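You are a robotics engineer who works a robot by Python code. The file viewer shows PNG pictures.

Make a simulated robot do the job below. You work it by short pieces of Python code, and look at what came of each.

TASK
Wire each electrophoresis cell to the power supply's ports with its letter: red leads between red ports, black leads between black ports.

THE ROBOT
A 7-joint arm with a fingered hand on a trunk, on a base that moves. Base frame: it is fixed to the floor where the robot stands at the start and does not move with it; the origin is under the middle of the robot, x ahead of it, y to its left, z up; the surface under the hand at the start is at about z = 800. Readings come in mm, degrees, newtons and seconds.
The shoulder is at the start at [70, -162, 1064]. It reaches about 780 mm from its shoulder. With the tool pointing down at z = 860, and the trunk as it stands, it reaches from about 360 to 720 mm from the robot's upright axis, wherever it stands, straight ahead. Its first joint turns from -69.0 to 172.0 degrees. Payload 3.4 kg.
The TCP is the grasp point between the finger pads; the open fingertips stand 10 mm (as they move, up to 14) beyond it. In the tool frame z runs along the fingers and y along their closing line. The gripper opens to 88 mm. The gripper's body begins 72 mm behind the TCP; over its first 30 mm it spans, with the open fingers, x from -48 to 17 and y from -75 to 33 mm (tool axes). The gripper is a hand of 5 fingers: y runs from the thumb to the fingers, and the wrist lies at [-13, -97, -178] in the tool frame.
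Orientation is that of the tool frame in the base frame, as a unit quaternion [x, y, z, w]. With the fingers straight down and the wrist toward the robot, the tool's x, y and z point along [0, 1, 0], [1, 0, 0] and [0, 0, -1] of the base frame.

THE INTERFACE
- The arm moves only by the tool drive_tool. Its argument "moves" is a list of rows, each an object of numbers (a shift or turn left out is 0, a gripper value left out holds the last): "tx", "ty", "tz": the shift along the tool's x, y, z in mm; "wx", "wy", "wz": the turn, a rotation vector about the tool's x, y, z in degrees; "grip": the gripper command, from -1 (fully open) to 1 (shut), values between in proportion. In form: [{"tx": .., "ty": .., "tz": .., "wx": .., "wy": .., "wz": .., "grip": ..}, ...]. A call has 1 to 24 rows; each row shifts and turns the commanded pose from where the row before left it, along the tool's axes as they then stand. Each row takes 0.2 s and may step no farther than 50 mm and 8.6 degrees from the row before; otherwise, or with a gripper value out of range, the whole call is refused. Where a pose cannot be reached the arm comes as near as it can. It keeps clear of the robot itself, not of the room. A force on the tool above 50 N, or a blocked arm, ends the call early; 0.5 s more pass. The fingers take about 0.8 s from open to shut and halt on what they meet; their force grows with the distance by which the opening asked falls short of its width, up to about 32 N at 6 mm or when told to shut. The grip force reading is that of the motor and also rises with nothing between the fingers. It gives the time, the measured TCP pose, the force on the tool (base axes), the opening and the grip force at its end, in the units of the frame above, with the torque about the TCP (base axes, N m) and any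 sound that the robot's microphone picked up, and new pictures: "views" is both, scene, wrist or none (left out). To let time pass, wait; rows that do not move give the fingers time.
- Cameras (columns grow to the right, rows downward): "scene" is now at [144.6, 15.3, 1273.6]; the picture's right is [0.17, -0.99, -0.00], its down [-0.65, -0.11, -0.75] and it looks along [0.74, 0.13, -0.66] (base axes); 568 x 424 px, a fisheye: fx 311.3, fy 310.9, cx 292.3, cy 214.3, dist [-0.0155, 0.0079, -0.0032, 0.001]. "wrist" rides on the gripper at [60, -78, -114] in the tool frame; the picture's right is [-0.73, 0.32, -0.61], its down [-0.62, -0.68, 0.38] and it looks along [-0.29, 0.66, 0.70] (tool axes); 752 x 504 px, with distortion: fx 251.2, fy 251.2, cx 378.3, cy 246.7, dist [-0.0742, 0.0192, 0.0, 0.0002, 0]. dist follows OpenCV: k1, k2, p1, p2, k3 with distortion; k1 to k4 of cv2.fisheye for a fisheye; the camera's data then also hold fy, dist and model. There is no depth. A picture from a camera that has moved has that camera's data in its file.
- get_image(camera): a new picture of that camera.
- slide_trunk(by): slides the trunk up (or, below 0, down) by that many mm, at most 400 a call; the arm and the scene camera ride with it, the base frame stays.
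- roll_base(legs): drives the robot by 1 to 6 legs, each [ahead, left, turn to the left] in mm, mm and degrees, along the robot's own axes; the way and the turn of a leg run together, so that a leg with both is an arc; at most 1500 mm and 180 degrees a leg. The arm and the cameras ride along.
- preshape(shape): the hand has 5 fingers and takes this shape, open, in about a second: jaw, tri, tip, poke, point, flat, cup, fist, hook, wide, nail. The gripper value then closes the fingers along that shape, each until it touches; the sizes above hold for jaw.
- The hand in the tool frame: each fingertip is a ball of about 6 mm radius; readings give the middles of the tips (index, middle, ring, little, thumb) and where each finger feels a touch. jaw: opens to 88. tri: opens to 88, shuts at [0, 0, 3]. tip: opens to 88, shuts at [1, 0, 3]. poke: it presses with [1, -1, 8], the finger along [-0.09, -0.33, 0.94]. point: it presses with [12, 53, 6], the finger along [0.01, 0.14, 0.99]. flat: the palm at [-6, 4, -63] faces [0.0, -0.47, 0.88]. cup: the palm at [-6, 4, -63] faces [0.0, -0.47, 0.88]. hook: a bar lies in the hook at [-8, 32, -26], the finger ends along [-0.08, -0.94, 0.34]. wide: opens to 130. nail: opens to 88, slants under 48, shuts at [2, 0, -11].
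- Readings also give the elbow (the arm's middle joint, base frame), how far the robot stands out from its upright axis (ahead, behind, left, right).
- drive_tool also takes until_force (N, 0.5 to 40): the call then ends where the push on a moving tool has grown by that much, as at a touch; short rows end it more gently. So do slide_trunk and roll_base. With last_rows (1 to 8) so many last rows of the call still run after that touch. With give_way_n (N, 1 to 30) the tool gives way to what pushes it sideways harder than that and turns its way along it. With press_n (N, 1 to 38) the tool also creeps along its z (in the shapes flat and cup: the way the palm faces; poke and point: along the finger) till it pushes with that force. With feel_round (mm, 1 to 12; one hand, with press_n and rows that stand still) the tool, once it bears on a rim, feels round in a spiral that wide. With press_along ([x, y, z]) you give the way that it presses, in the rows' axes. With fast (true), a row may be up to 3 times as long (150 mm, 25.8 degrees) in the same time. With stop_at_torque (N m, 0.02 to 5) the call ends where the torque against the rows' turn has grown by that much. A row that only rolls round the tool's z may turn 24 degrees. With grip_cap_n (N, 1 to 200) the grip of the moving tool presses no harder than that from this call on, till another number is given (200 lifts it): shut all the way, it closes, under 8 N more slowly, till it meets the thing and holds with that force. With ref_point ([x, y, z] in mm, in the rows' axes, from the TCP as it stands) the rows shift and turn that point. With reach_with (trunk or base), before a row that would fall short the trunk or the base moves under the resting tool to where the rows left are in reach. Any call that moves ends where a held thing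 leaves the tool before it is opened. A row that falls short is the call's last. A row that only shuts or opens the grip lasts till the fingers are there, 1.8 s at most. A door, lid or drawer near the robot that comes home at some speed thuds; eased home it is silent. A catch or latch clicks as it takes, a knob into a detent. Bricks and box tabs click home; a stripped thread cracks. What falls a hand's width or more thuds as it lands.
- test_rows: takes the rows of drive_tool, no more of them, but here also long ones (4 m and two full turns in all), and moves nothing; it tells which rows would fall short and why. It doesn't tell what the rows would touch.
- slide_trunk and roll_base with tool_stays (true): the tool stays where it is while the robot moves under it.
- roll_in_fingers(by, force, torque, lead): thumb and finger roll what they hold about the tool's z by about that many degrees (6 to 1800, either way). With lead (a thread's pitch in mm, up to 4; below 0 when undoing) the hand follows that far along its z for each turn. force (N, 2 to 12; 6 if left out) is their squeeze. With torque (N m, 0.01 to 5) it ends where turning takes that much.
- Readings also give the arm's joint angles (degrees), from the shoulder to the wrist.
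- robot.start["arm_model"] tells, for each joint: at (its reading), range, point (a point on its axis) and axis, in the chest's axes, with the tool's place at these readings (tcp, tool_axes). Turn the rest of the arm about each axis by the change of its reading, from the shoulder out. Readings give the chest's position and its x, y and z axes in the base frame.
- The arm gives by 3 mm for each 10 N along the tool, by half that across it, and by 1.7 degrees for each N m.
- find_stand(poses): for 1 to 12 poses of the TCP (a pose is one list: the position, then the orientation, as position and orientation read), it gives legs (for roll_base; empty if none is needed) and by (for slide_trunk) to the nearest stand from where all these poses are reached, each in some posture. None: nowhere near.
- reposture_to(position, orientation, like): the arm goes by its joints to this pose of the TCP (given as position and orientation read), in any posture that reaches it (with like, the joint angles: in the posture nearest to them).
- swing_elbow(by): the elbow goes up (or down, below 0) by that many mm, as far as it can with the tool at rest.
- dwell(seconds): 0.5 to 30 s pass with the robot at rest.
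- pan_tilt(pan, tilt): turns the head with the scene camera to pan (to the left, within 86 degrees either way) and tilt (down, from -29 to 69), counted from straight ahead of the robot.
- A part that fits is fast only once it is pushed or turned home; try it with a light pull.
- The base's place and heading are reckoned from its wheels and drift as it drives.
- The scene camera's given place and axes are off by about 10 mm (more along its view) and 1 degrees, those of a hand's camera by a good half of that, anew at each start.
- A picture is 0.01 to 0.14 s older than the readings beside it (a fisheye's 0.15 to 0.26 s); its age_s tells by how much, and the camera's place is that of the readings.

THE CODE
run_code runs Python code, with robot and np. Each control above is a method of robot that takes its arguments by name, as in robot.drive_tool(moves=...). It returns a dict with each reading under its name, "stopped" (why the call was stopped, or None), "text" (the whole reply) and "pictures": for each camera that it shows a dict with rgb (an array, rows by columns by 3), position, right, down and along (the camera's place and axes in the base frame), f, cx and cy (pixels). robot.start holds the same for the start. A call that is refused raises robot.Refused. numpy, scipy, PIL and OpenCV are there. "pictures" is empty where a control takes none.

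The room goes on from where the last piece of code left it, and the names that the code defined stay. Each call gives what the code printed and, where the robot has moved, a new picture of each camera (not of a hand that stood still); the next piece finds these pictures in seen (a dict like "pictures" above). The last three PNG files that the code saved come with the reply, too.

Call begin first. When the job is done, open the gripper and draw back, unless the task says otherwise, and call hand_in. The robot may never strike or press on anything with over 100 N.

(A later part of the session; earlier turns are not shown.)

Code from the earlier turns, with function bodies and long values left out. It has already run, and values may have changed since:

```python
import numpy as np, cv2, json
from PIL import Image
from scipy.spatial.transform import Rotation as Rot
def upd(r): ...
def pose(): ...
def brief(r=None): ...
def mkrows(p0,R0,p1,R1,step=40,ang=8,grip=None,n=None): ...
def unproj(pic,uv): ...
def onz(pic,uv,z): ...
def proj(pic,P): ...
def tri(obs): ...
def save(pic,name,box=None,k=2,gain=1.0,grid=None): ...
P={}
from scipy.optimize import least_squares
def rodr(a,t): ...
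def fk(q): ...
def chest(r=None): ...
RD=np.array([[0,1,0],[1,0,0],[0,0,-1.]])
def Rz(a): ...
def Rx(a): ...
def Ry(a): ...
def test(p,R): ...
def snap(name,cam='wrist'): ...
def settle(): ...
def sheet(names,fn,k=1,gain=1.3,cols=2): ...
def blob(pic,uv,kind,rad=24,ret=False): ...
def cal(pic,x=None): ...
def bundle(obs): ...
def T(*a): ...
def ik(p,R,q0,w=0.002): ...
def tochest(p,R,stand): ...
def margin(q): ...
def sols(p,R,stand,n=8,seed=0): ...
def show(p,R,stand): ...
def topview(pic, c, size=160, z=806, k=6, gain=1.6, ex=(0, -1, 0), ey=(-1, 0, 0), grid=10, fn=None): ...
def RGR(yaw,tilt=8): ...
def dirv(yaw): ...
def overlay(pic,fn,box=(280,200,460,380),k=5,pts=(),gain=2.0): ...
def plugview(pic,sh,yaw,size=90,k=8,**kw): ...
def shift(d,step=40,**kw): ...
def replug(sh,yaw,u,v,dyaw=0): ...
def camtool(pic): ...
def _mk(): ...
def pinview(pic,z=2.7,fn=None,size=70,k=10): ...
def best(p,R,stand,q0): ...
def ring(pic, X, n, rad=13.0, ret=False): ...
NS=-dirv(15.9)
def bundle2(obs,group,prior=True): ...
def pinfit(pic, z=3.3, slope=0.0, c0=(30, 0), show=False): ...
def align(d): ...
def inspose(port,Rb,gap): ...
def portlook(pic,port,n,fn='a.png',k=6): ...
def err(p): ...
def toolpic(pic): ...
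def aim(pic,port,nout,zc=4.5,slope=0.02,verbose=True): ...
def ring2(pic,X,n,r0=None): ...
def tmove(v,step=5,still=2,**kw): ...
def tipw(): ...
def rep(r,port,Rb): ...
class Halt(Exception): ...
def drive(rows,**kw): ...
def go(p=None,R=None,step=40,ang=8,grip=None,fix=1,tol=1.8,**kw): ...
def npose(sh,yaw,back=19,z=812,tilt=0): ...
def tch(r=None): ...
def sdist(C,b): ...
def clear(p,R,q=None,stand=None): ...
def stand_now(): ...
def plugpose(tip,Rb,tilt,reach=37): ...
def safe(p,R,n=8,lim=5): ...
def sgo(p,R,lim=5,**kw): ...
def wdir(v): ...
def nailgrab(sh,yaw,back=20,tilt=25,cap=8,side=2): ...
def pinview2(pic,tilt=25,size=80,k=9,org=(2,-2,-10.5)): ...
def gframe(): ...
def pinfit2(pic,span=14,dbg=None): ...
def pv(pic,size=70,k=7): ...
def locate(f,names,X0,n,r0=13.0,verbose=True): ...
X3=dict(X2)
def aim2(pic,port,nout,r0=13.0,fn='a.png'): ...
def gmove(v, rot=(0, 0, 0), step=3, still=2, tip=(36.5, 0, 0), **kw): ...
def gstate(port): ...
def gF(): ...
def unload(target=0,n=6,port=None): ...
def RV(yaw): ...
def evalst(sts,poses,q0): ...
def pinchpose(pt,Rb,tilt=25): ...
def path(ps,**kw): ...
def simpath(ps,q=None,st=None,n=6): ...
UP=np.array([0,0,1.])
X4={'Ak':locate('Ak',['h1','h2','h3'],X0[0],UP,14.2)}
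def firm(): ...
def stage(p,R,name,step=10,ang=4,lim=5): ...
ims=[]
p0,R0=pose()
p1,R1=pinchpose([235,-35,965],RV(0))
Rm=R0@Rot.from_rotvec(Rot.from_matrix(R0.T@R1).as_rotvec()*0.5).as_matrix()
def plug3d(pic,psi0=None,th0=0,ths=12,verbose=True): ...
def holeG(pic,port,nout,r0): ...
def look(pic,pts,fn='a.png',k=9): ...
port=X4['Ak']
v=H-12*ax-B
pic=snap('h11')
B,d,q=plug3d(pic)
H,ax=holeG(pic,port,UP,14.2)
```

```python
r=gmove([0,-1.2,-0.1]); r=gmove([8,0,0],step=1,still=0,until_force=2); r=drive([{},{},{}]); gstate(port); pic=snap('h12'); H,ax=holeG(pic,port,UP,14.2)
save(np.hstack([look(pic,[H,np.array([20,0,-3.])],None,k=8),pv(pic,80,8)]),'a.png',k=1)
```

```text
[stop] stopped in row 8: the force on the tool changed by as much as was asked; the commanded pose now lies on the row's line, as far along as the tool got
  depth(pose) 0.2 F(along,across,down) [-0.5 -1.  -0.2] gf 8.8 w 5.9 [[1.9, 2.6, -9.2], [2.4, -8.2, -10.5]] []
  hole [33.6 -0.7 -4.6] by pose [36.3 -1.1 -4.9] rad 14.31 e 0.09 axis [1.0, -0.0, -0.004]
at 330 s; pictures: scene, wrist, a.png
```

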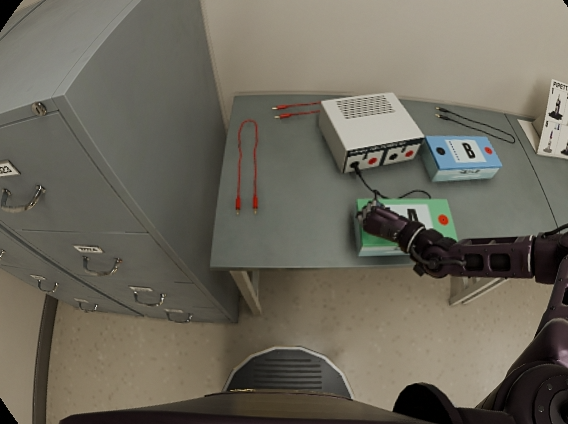

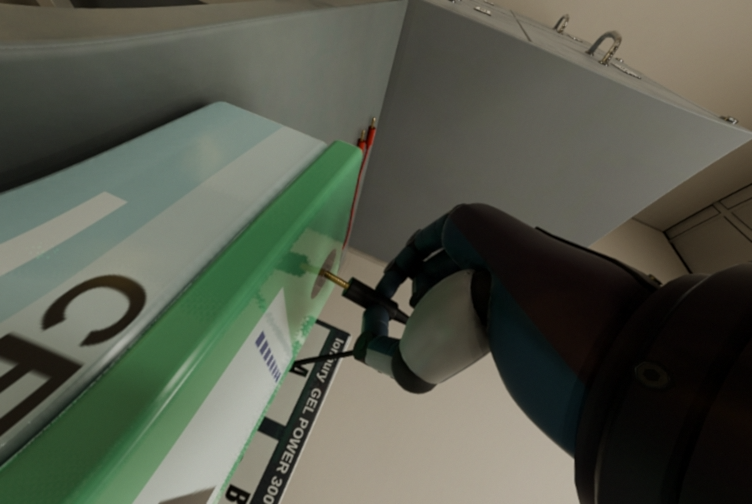

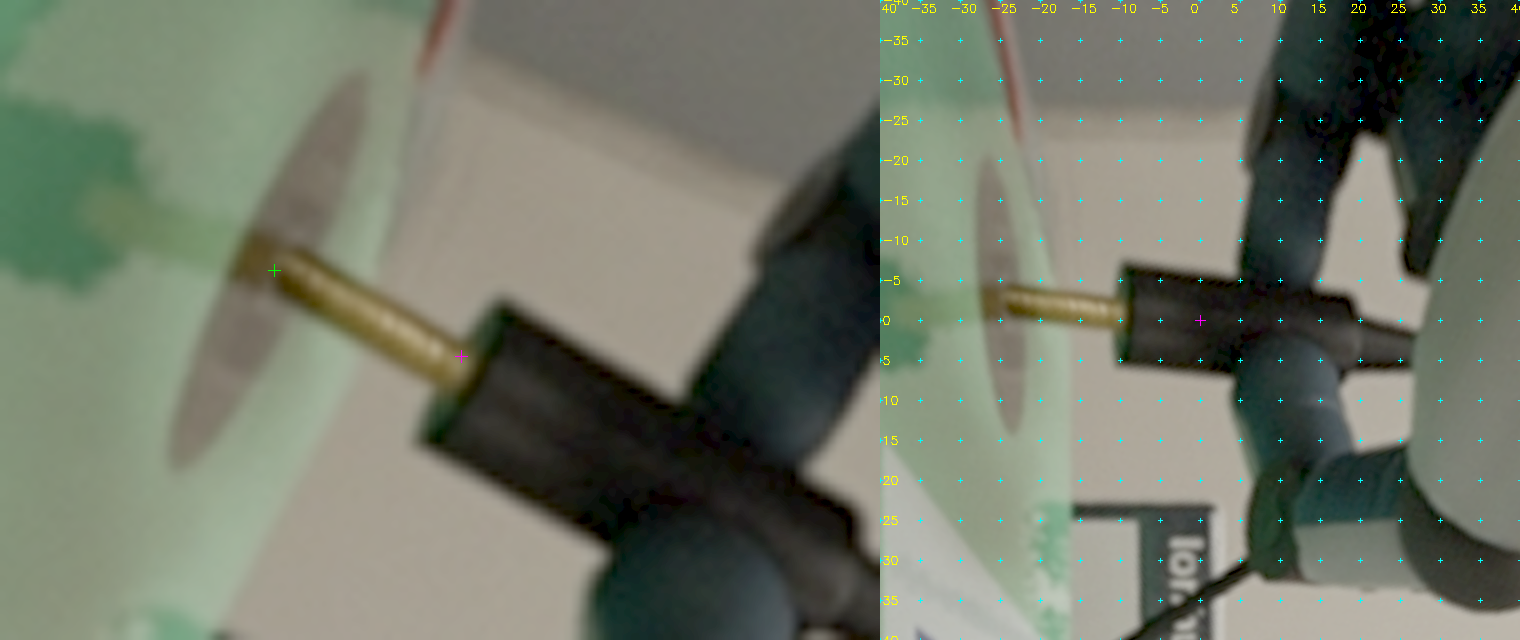

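```python
ims=[]
for i in range(3):
    F=gF(); r=gmove([0.9,np.clip(0.4*F[1],-.5,.5),-1.45],step=1,still=3); gstate(port); pic=snap('h13_%d'%i); ims.append(pv(pic,60,8))
H,ax=holeG(pic,port,UP,14.2)
save(np.hstack(ims),'a.png',k=1)
```

```text
depth(pose) 1.0 F(along,across,down) [-1.5 -0.9 -0.1] gf 9.1 w 5.7 [[1.4, 2.6, -7.6], [3.4, -7.8, -9.0]] []
  depth(pose) 0.8 F(along,across,down) [-2.4 -0.   0.3] gf 17.6 w 5.3 [[2.7, 4.4, -7.8], [4.1, -6.9, -7.4]] []
  depth(pose) 1.6 F(along,across,down) [-3.9 -1.   0.7] gf 20.2 w 4.5 [[2.6, 4.0, -7.8], [3.5, -8.7, -8.4]] []
  hole [32.7 -0.8 -0.9] by pose [34.9 -1.2 -1.2] rad 14.13 e 0.07 axis [1.0, 0.003, -0.004]
at 334 s; pictures: scene, wrist, a.png
```

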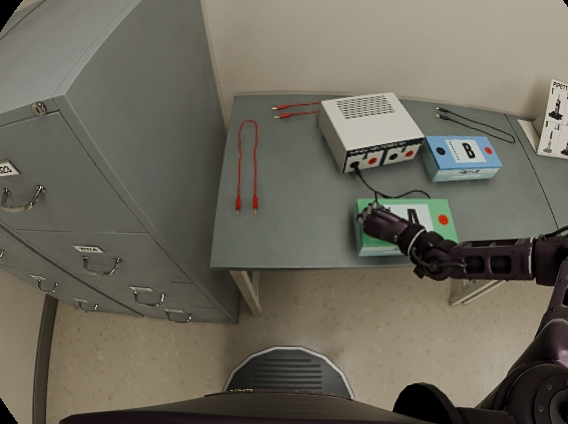

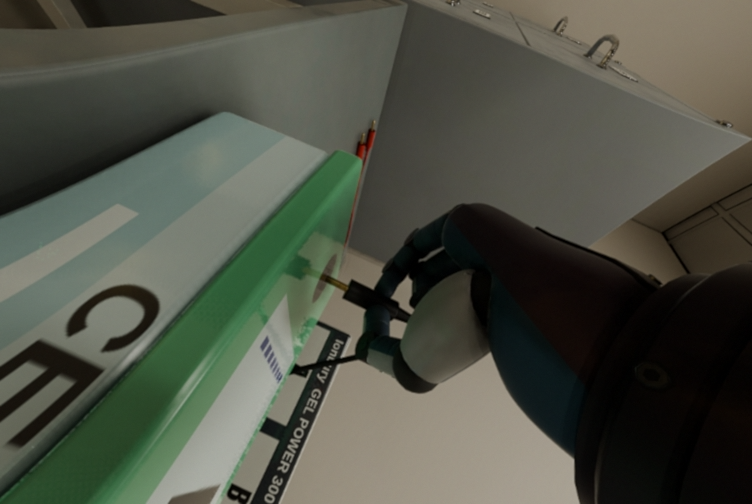

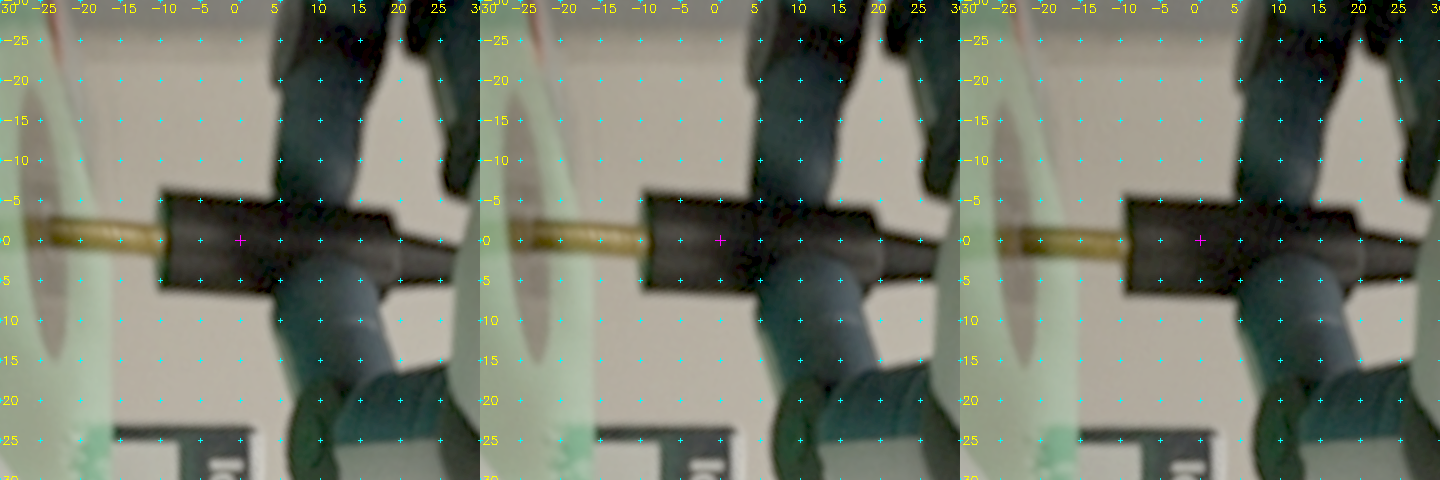

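```python
def pushhome(port,n=14,fmax=17,tag='x',ax=(1,0,0),bias=(0,0)):
    ims=[];snapd=False
    for i in range(n):
        F=gF(); r=gmove([2.2,2.2*ax[1]+np.clip(0.45*F[1]+bias[0],-.7,.7),2.2*ax[2]+np.clip(0.45*F[2]+bias[1],-.7,.7)],step=1.2,still=3); gstate(port)
        if i%3==2: ims.append(pv(snap(tag+str(i)),60,6))
        if 'snap' in r['text'] or 'click' in r['text']: snapd=True; break
        if np.linalg.norm(r['mean force'])>fmax: print('force limit'); break
        if not r.get('touch') or not r['touch'][0] or not r['touch'][4]: print('lost touch'); break
    ims.append(pv(snap(tag+'e'),60,6)); save(np.hstack(ims[-4:]),'a.png',k=1); return snapd
r=gmove([0.5,-0.4,-1.0],still=3); gstate(port)
print(pushhome(port,n=6,tag='h14_'))
```

```text
depth(pose) 1.6 F(along,across,down) [-4.2 -0.9  1. ] gf 19.5 w 4.4 [[2.1, 3.9, -7.4], [3.4, -7.9, -8.5]] []
  depth(pose) 2.5 F(along,across,down) [-6.1 -0.8  0.5] gf 20.0 w 4.1 [[2.5, 3.8, -7.8], [3.3, -5.9, -8.5]] []
  depth(pose) 5.2 F(along,across,down) [-9.2 -0.8 -0. ] gf 20.4 w 4.5 [[2.1, 3.5, -7.3], [2.8, -6.9, -8.7]] []
  depth(pose) 5.0 F(along,across,down) [-11.5  -0.2   0.1] gf 20.0 w 4.6 [[1.6, 3.7, -8.6], [2.4, -7.2, -8.0]] []
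  depth(pose) 6.7 F(along,across,down) [-13.7  -0.6  -0.2] gf 19.8 w 4.3 [[2.1, 4.2, -8.4], [2.5, -7.2, -6.7]] []
  depth(pose) 9.1 F(along,across,down) [-13.2  -0.7  -1.2] gf 19.4 w 4.3 [[1.7, 3.6, -8.6], [1.5, -6.8, -6.8]] []
  depth(pose) 10.0 F(along,across,down) [-13.2   0.   -1.9] gf 19.9 w 4.3 [[1.0, 4.3, -7.9], [2.1, -6.7, -7.3]] []
False
at 342 s; pictures: scene, wrist, a.png
```

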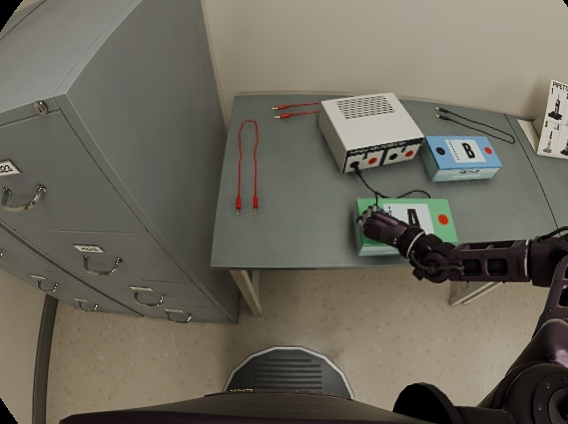

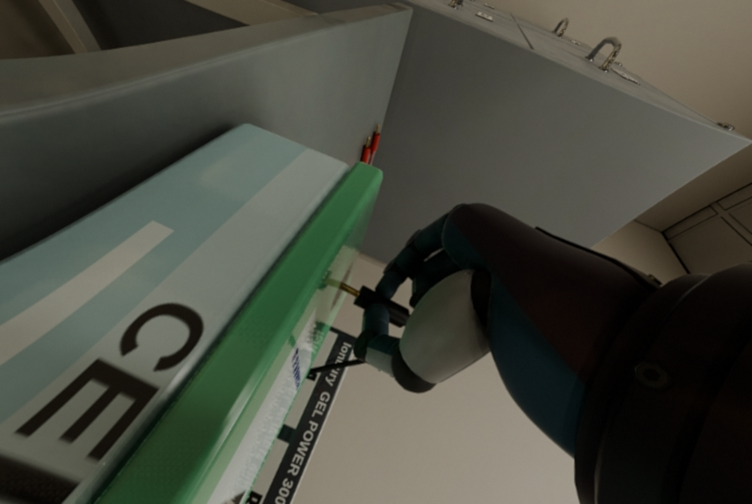

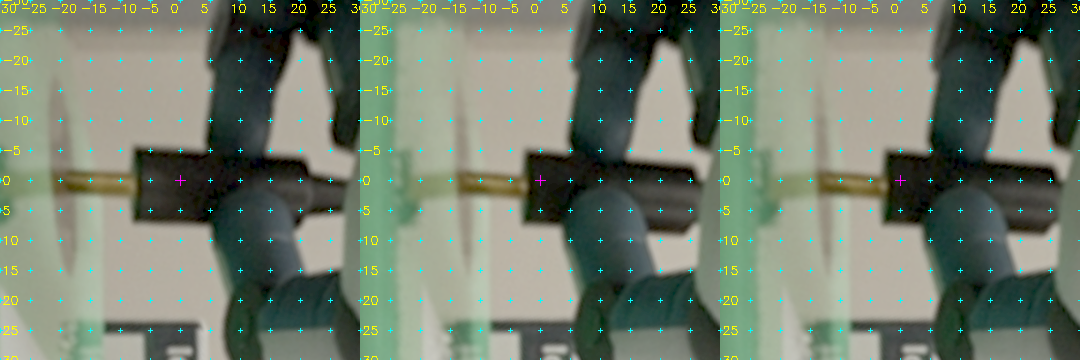

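```python
H,ax=holeG(P['h14_e'],port,UP,14.2)
r=gmove([-5,0,0],step=1.5,still=3); gstate(port); ims=[pv(snap('t0'),60,8)]
r=gmove([0,0.3,-1.2],step=1,still=3); gstate(port); ims.append(pv(snap('t1'),60,8))
r=gmove([0,0.3,-1.0],step=1,still=3); gstate(port); ims.append(pv(snap('t2'),60,8))
H,ax=holeG(P['t2'],port,UP,14.2)
save(np.hstack(ims),'a.png',k=1)
```

```text
hole [27.5 -1.9  1.3] by pose [26.5  0.5  0.1] rad 13.96 e 0.00 axis [1.0, -0.003, -0.004]
  depth(pose) 10.2 F(along,across,down) [-4.5 -0.4 -1.9] gf 20.0 w 4.4 [[1.3, 4.5, -8.6], [2.2, -7.6, -5.5]] []
  depth(pose) 10.1 F(along,across,down) [-4.1 -0.7 -0.9] gf 19.8 w 3.9 [[1.2, 3.1, -7.9], [2.4, -6.6, -5.3]] []
  depth(pose) 10.8 F(along,across,down) [-4.  -0.9 -0.5] gf 20.8 w 3.7 [[2.3, 4.4, -8.0], [2.4, -7.5, -5.7]] []
  hole [23.4  1.2  3.2] by pose [25.7  1.5  2.7] rad 14.16 e 0.12 axis [1.0, -0.0, 0.001]
at 346 s; pictures: scene, wrist, a.png
```

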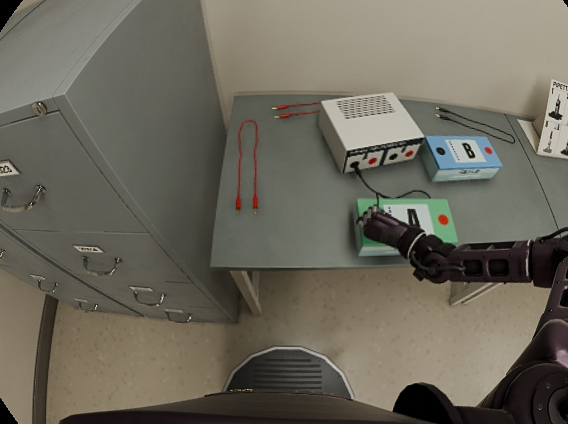

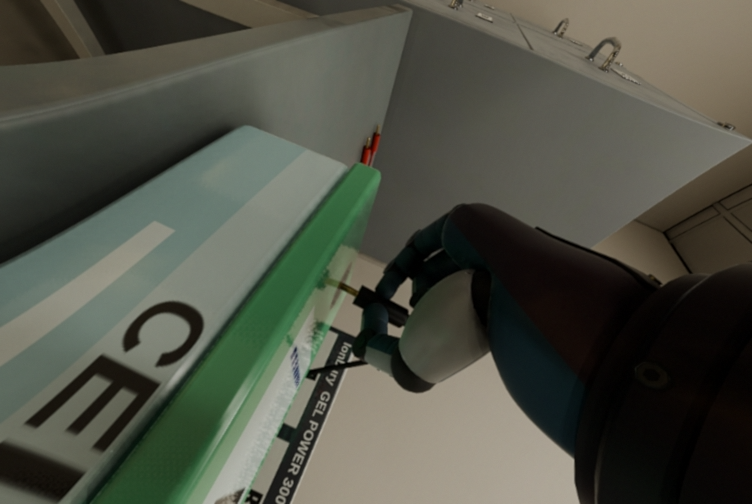

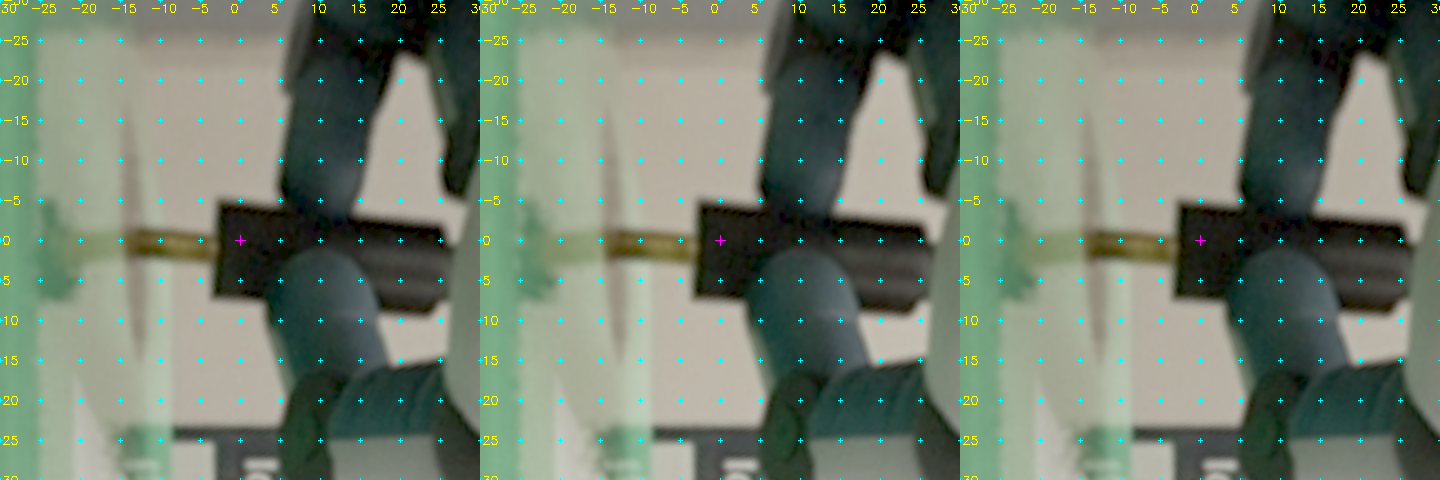

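```python
r=gmove([-2,0,0],step=1,still=2); r=drive([{'grip':1},{},{}],grip_cap_n=8); gstate(port)
r=drive([{'grip':0.55},{},{}]); tch(); ims=[pv(snap('t3'),70,8)]
r=gmove([-6,-1,3],step=1.5,still=3); tch(); ims.append(pv(snap('t4'),70,8))
H,ax=holeG(P['t4'],port,UP,14.2)
save(np.hstack(ims),'a.png',k=1)
```

```text
depth(pose) 9.7 F(along,across,down) [ 1.1 -0.  -2.1] gf 7.7 w 4.8 [[3.5, 3.8, -8.2], [2.3, -7.1, -7.0]] []
  z 900.1 w 19.8 gf 0.0 F [-0.77, -0.12, -0.44] idx [2.2, 16.5, -10.1] None th [2.1, -15.8, -11.0] None others 
  z 906.6 w 19.7 gf 0.2 F [-0.19, 0.39, -0.13] idx [2.2, 16.5, -10.1] None th [2.1, -15.8, -11.0] None others 
  hole [30.1  1.9 -0.1] by pose [32.9  1.1 -0.1] rad 14.11 e 0.10 axis [1.0, -0.0, 0.003]
at 352 s; pictures: scene, wrist, a.png
```

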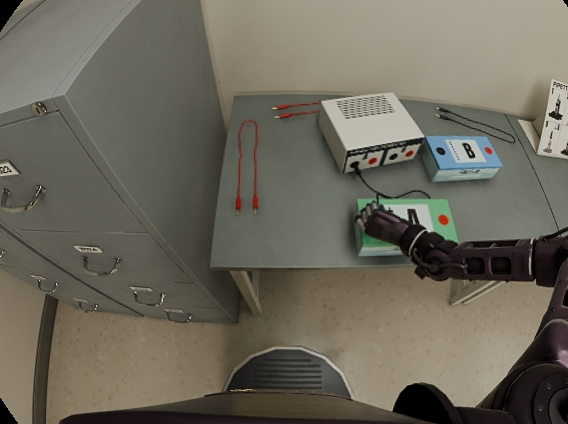

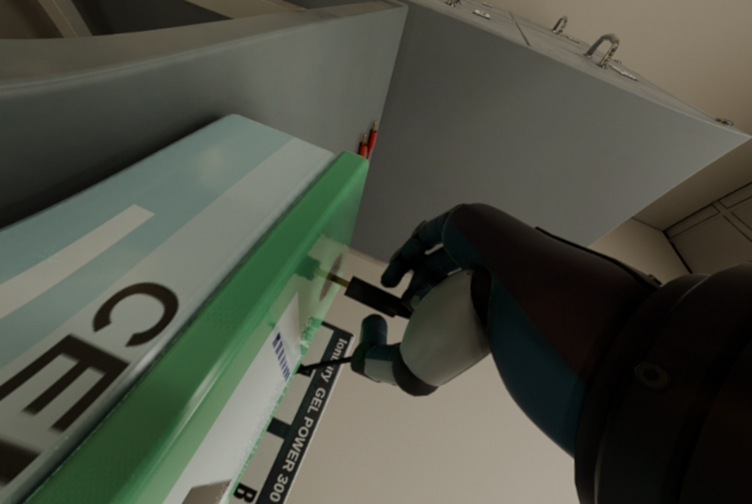

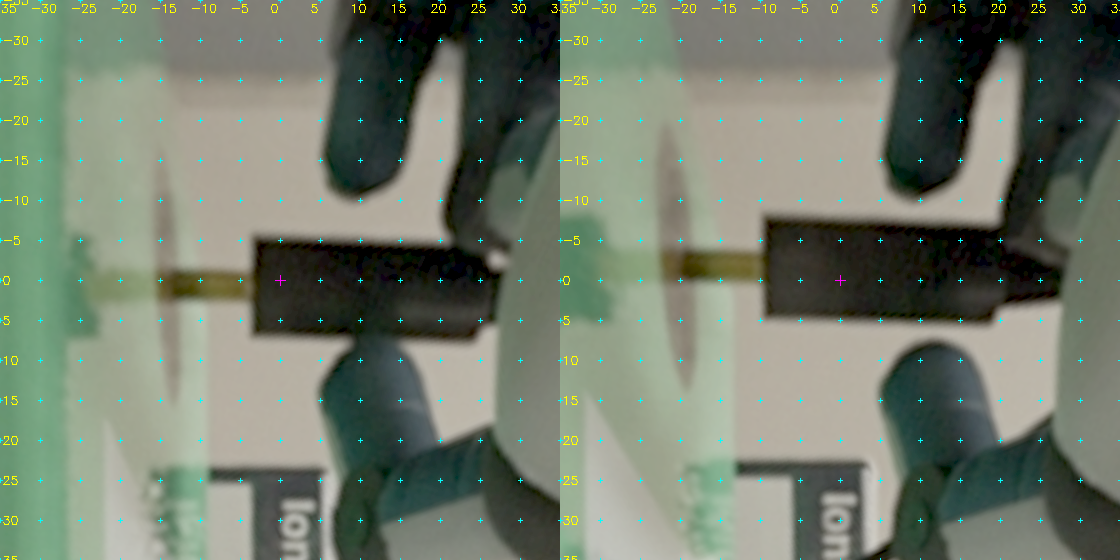

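```python
r=gmove([-1,1.3,1.8],step=1.5,still=2)
r=drive([{'grip':1},{},{},{}],grip_cap_n=8); gstate(port)
r=drive([{'grip':1},{},{},{}],grip_cap_n=22); gstate(port); save(pv(snap('t5'),70,8),'b.png',k=1)
print(pushhome(port,n=8,tag='h15_'))
```

```text
depth(pose) 3.6 F(along,across,down) [-0.3 -0.  -0.1] gf 4.1 w 5.5 [[3.8, 1.9, -10.9], [2.0, -9.7, -12.8]] []
  depth(pose) 4.2 F(along,across,down) [-0.9  0.5  1.2] gf 19.0 w 0.2 [[4.8, 0.9, -13.3], [-9.6, -2.9, -29.1], [2.8, -7.6, -13.6]] []
  depth(pose) 3.8 F(along,across,down) [-3.9 -0.4  4. ] gf 21.8 w 0.1 [[-8.7, -3.3, -30.2]] []
lost touch
False
at 357 s; pictures: scene, wrist, b.png, a.png
```

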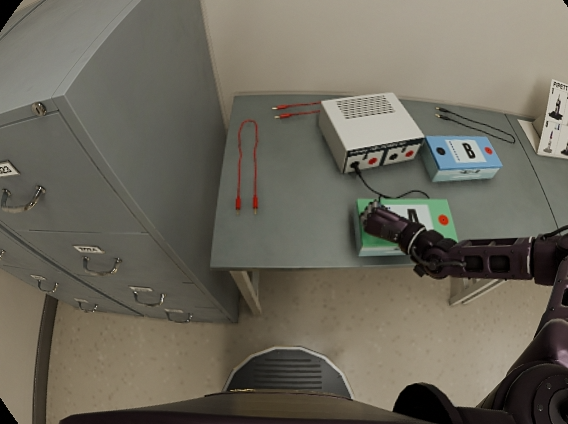

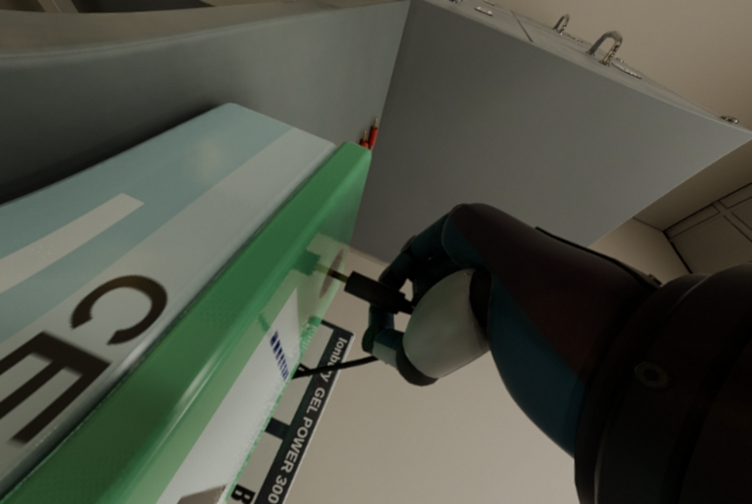

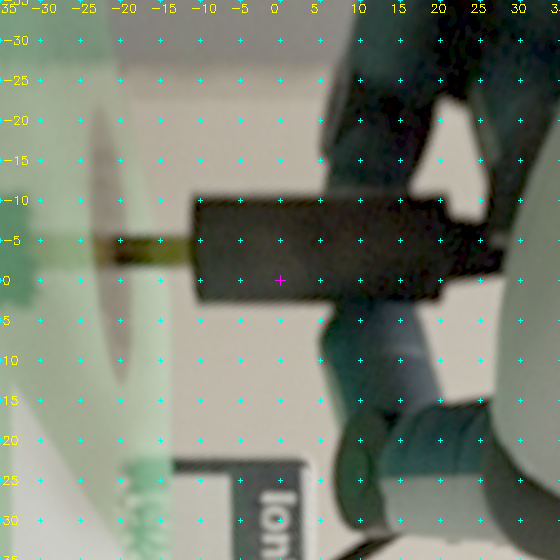

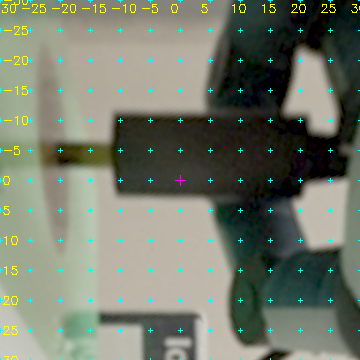

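```python
r=drive([{'grip':0.55},{},{}],grip_cap_n=8); tch()
r=gmove([-2.2,0,-3.0],step=1.5,still=3); tch(); pic=snap('t6'); H,ax=holeG(pic,port,UP,14.2)
save(pv(pic,70,10),'a.png',k=1)
```

```text
z 906.5 w 21.5 gf 0.0 F [0.16, 0.09, 0.19] idx [1.8, 17.5, -10.0] None th [2.5, -16.9, -11.6] None others [[-9.0, 0.2, -19.3], None, None]
  z 908.4 w 21.0 gf 0.1 F [0.06, -0.54, 0.15] idx [1.7, 15.7, -9.8] None th [2.5, -16.9, -11.6] None others 
  hole [34.4  1.1 -0.3] by pose [34.7  0.4  0.1] rad 14.38 e 0.00 axis [1.0, -0.001, -0.002]
at 361 s; pictures: scene, wrist, a.png
```

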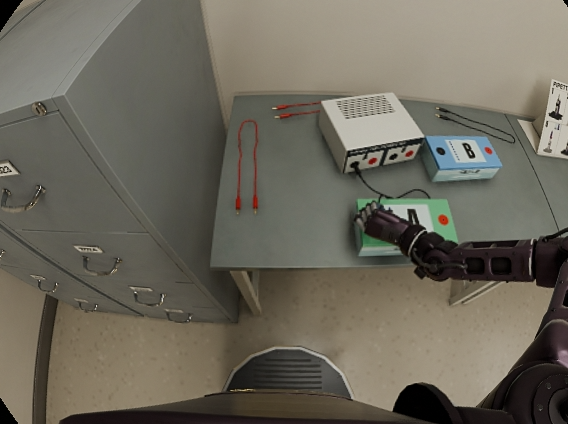

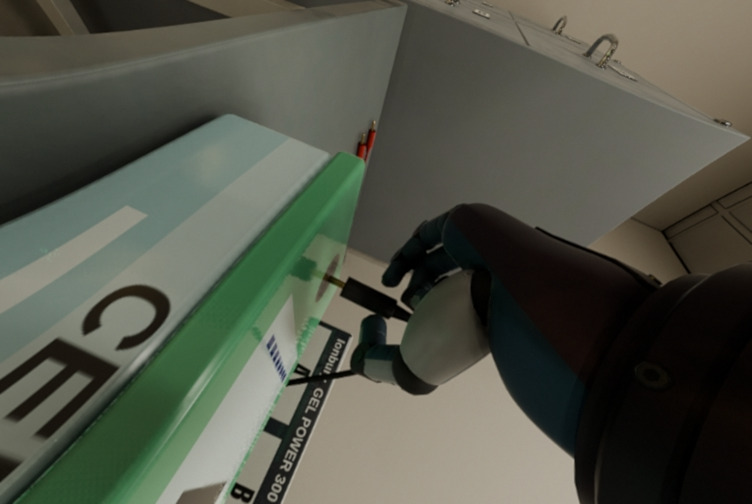

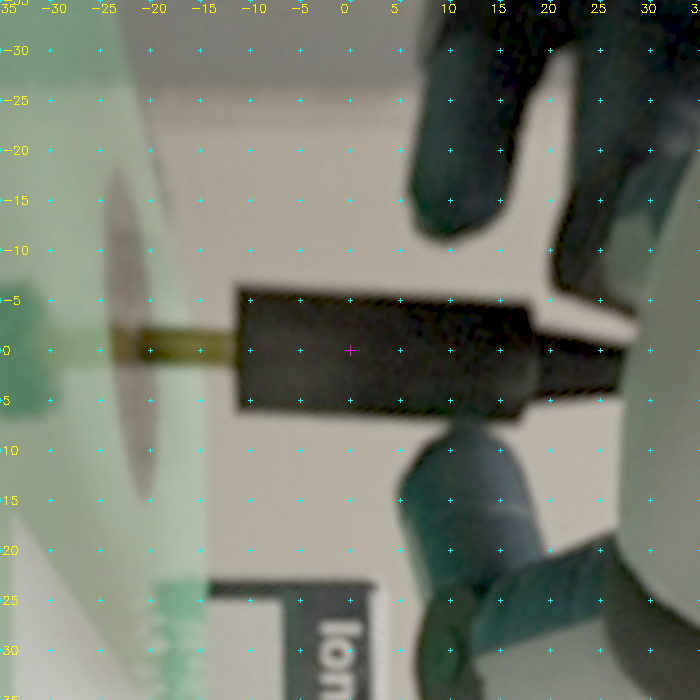

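```python
def contact(n=4):
    o,M=gframe(); T=[]
    for i in range(n):
        r=upd(robot.dwell(seconds=0.5)); t=r.get('touch')
        if t and t[0] and t[4]: T.append([t[0],t[4]])
    if not T: print('no contact'); return None
    T=(np.mean(T,0)-o)@M; f=(np.array(r['fingertips'])[[0,4]]-o)@M
    print('  contacts G',T[0],T[1],'tips',f[0],f[1],'F',gF(),'gf',r['gripper_force'],'mid',t[1] if t else None); return T.mean(0)
r=gmove([0,-0.3,0.7],step=1.5,still=2)
r=drive([{'grip':1},{},{},{}],grip_cap_n=8); contact()
r=drive([{'grip':1},{},{},{}],grip_cap_n=16); contact()
save(pv(snap('t7'),70,10),'a.png',k=1)
```

```text
contacts G [ 0.8  6.2 -0.1] [-0.7 -6.  -1.1] tips [1.1 9.4 0.2] [ -0.5 -10.4  -1.6] F [-0.4  0.2 -0.2] gf 8.0 mid None
  contacts G [2.3 6.1 0.8] [-0.4 -6.4 -0.6] tips [ 1.3  9.1 -1.4] [-0.2 -8.3 -1.1] F [-1.2  1.9 -0.2] gf 16.2 mid None
at 369 s; pictures: scene, wrist, a.png
```

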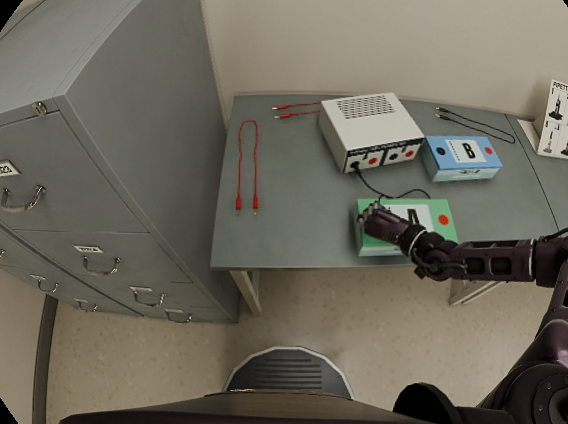

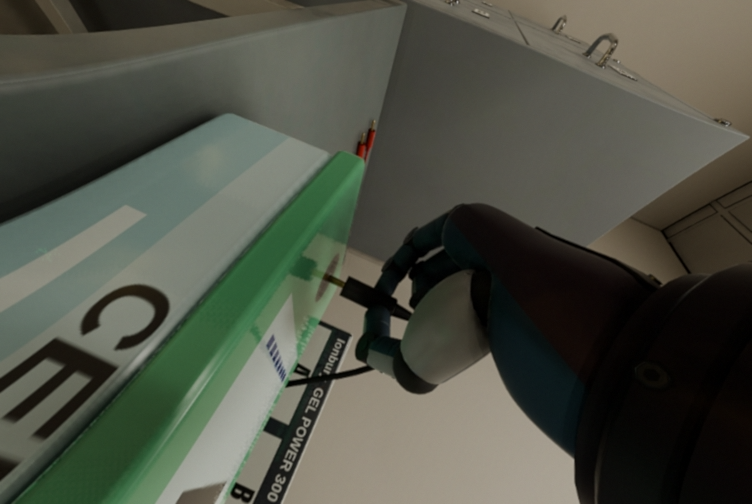

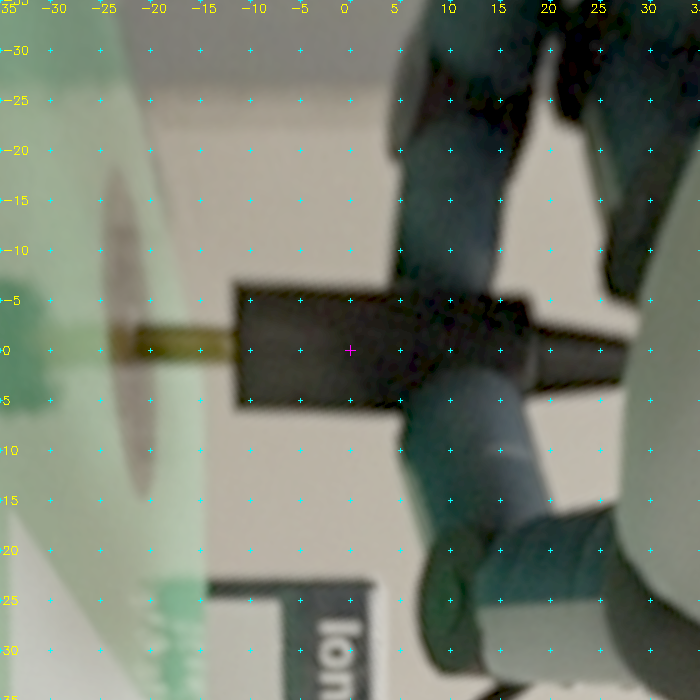

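```python
r=gmove([0,0.8,0],still=2); r=drive([{'grip':1},{},{},{}],grip_cap_n=21); gstate(port)
print(pushhome(port,n=11,tag='h16_'))
```

```text
depth(pose) 2.0 F(along,across,down) [-1.8  0.3  0.3] gf 20.9 w 5.7 [[3.3, 3.9, -10.1], [2.1, -7.8, -11.3]] []
  depth(pose) 3.9 F(along,across,down) [-4.5 -1.  -0.1] gf 21.2 w 5.8 [[3.1, 4.4, -9.4], [3.4, -7.9, -11.5]] []
  depth(pose) 5.4 F(along,across,down) [-4.7 -0.1 -0.3] gf 21.4 w 5.9 [[2.7, 3.7, -9.5], [2.9, -7.2, -10.9]] []
  depth(pose) 6.2 F(along,across,down) [-7.7 -0.5 -0.2] gf 20.9 w 6.0 [[3.0, 4.7, -10.1], [2.4, -8.5, -10.2]] []
  depth(pose) 8.3 F(along,across,down) [-8.2  0.3 -0.1] gf 21.3 w 6.0 [[3.3, 4.0, -10.4], [1.6, -8.6, -10.0]] []
  depth(pose) 9.1 F(along,across,down) [-10.2   0.8  -0.6] gf 21.0 w 6.1 [[2.9, 3.4, -10.0], [2.0, -8.3, -11.8]] []
  depth(pose) 13.5 F(along,across,down) [-8.4 -0.3 -0.6] gf 21.4 w 6.2 [[2.8, 4.5, -10.3], [2.2, -8.1, -10.8]] ['heard: snap']
True
at 377 s; pictures: scene, wrist, a.png
```

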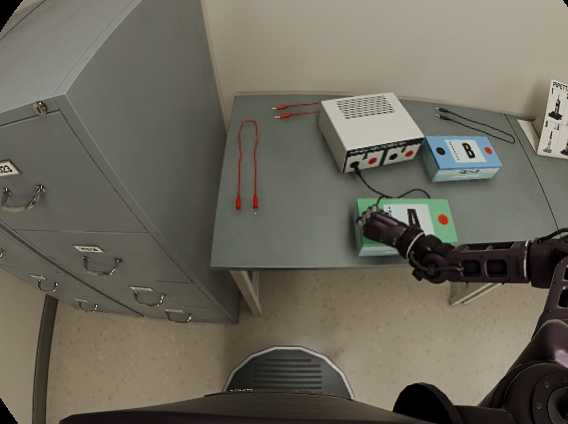

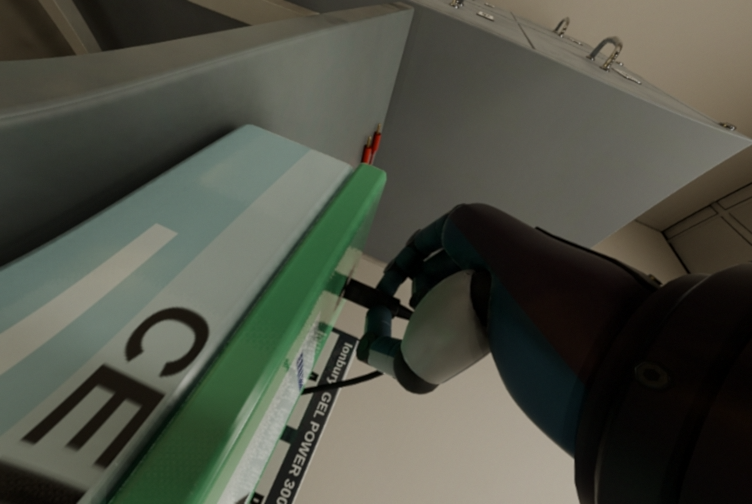

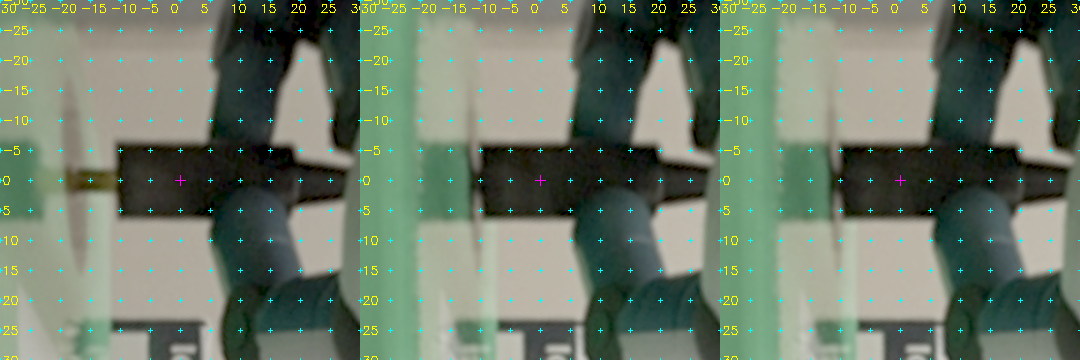

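```python
def finish(port,name):
    r=gmove([2,0,0],step=1,still=3); gstate(port)
    unload(0,port=port); unload(2.5,port=port); a1=pv(snap(name+'a'),60,8); unload(0,port=port)
    r=drive([{'grip':1},{}],grip_cap_n=6); r=gmove([0,0,-0.5]); r=drive([{'grip':0.45},{},{}]); tch()
    r=gmove([-3,0,-8],step=3); tch(); return a1
a1=finish(port,'h17')
r=gmove([-25,0,-35],step=8); tch(); pic=snap('h18')
save(np.hstack([a1,cv2.resize(pic['rgb'][200:380,220:420],(533,480),interpolation=cv2.INTER_CUBIC)]),'a.png',k=1,gain=1.3)
```

```text
depth(pose) 12.9 F(along,across,down) [-11.1  -0.   -0.4] gf 21.0 w 6.1 [[3.3, 4.5, -9.4], [1.7, -8.1, -11.2]] []
  depth(pose) 11.4 F(along,across,down) [-0.8 -0.8 -1. ] gf 20.5 w 6.0 [[2.9, 2.8, -8.7], [3.0, -7.9, -11.4]] []
  depth(pose) 8.6 F(along,across,down) [2.1 0.3 0.2] gf 21.0 w 5.3 [[3.9, 3.6, -9.2], [2.8, -7.0, -10.8]] []
  depth(pose) 9.8 F(along,across,down) [-0.   0.3  0.2] gf 20.9 w 4.2 [[2.3, 3.9, -9.8], [2.6, -8.2, -11.2]] []
  z 900.2 w 24.7 gf 0.0 F [-0.05, 0.14, -0.89] idx [1.9, 18.2, -9.7] None th [1.6, -18.7, -11.7] None others 
  z 902.6 w 24.7 gf 0.0 F [0.21, 0.19, -0.24] idx [1.9, 18.2, -9.7] None th [1.6, -18.7, -11.7] None others 
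  z 927.0 w 24.7 gf 0.1 F [-0.19, 0.14, 0.62] idx [1.9, 18.2, -9.7] None th [1.6, -18.7, -11.7] None others
at 397 s; pictures: scene, wrist, a.png
```

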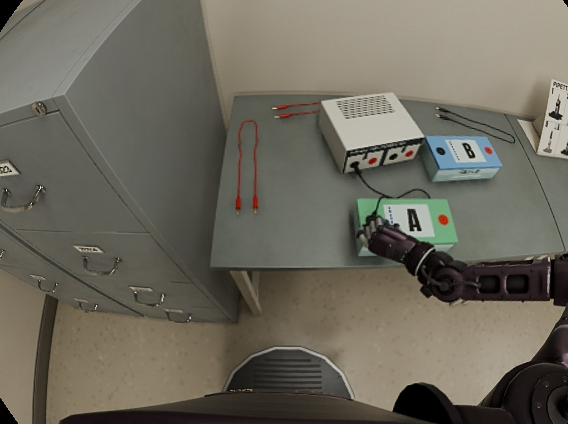

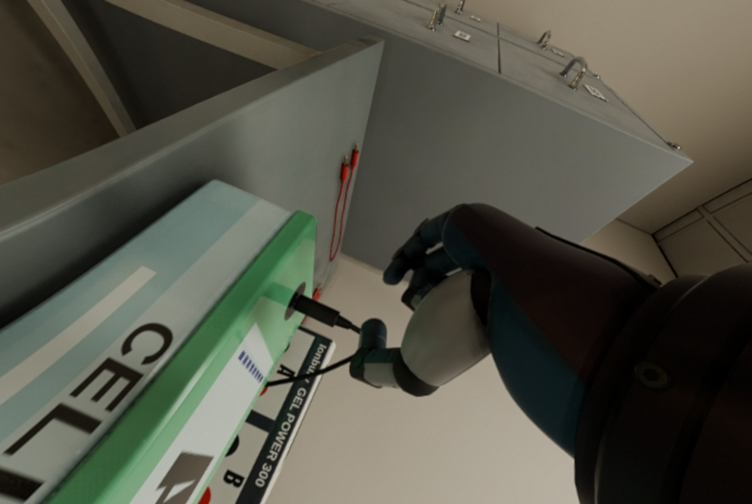

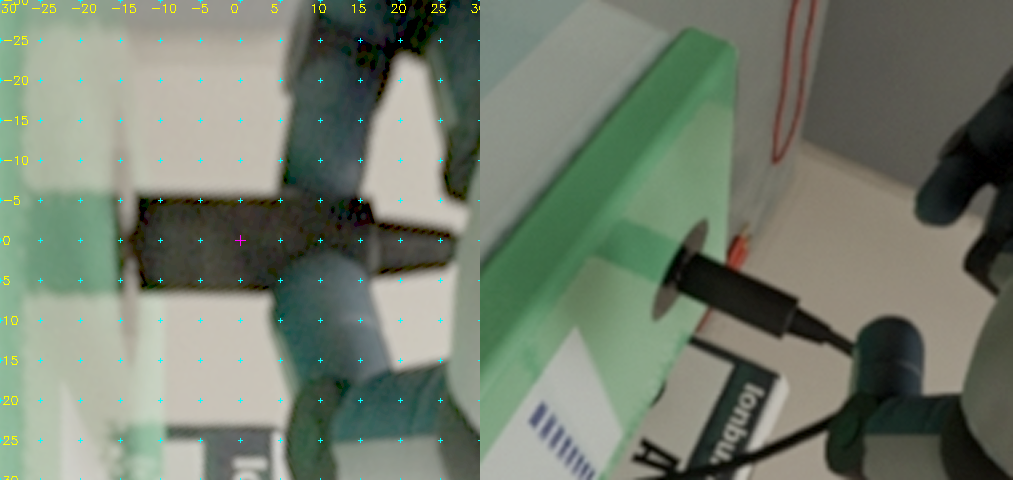

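```python
def side(pic,X,n,size=50,k=10):
    c=cal(pic); v=X-c['position']; ey=np.cross(n,v); ey/=np.linalg.norm(ey)
    return topview(pic,X+10*n,size,k=k,ex=n,ey=-ey,grid=5,gain=2)
save(np.hstack([side(P[n],port,UP) for n in ('h16_e','h17a','h18')]),'a.png',k=1)
save(np.hstack([side(P[n],X3['SAk'],NS) for n in ('g14_2','g15','g16')]),'b.png',k=1)
```

```text
at 397 s; pictures: a.png, b.png
```

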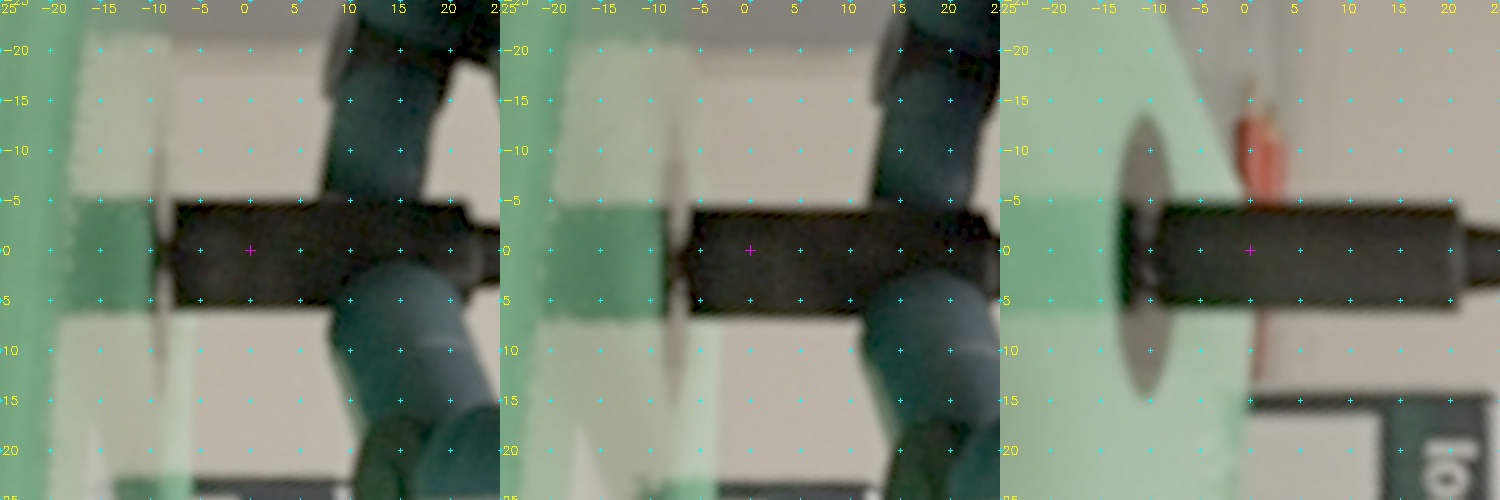

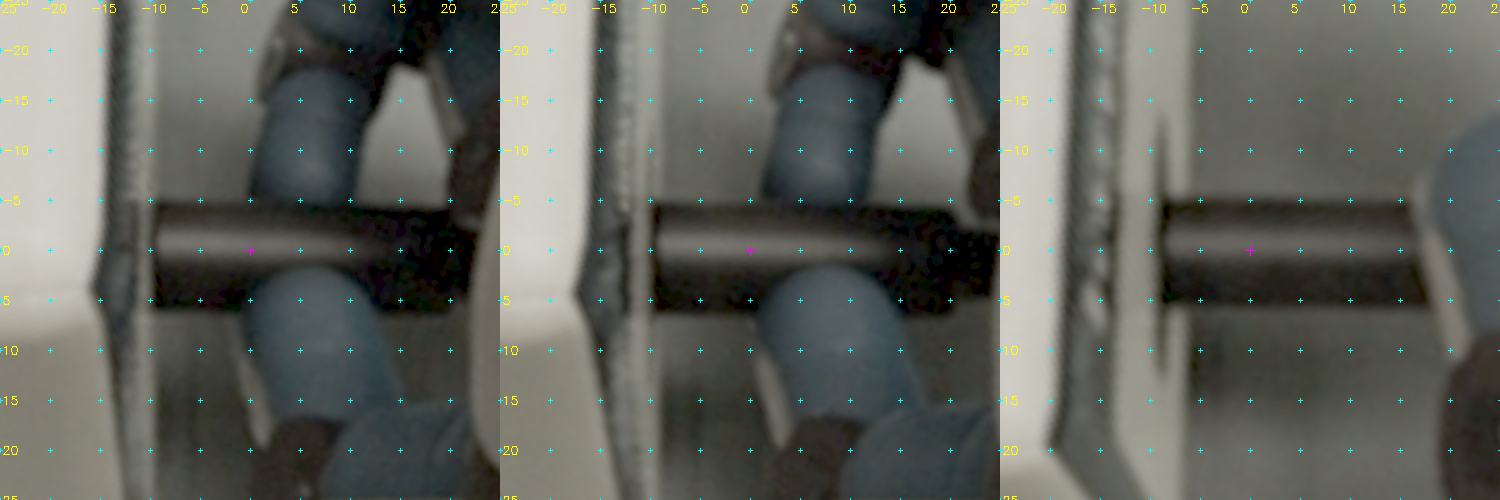

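```python
r=shift([-10,0,110],step=20); r=settle()
ps=[pinchpose([280,100,1030],Rz(110-90)@RD),pinchpose([330,200,1000],Rz(150-90)@RD)]
simpath(ps)
r=path(ps[:1],step=25,ang=6); snap('i0'); snap('is0','scene')
r=upd(robot.roll_base(legs=[[150,-50,0]])); brief(); print(r['robot x, y, heading'])
r=upd(robot.slide_trunk(by=95)); brief(); print(r['chest position'],r['joint angles'],r['elbow'])
snap('i1'); snap('is1','scene'); save(P['is0'],'a.png',box=(200,60,540,280),k=4)
```

```text
[ 281.   103.2 1019.6] [99, 36, -130, 98, 67, -13, 70] margin 12 {}
   [328.7 203.  989.6] [73, 5, -88, 31, 125, -61, -41] margin 20 {}
at [280.3, 102.9, 1018.0] q [95.0, 38.0, -126.0, 98.0, 66.0, -15.0, 67.0] clear {}
t 405.9 pos [430.7, 52.4, 1019.1] q [0.558, 0.801, 0.123, -0.179] F [0.6, -0.1, 0.1] T [0.0, 0.01, 0.01] w 24.7 gf 0.1 stop None
[-96.6, 101.1, -0.3]
t 407.7 pos [430.4, 52.0, 1113.7] q [0.557, 0.801, 0.124, -0.178] F [-0.1, 0.2, 0.6] T [-0.02, -0.01, -0.02] w 24.7 gf 0.0 stop None
[-98.4, 98.3, 1403.6] [95.3, 37.6, -125.8, 97.5, 66.6, -15.1, 66.8] [228.5, -231.9, 1409.6]
at 408 s; pictures: scene, wrist, a.png
```

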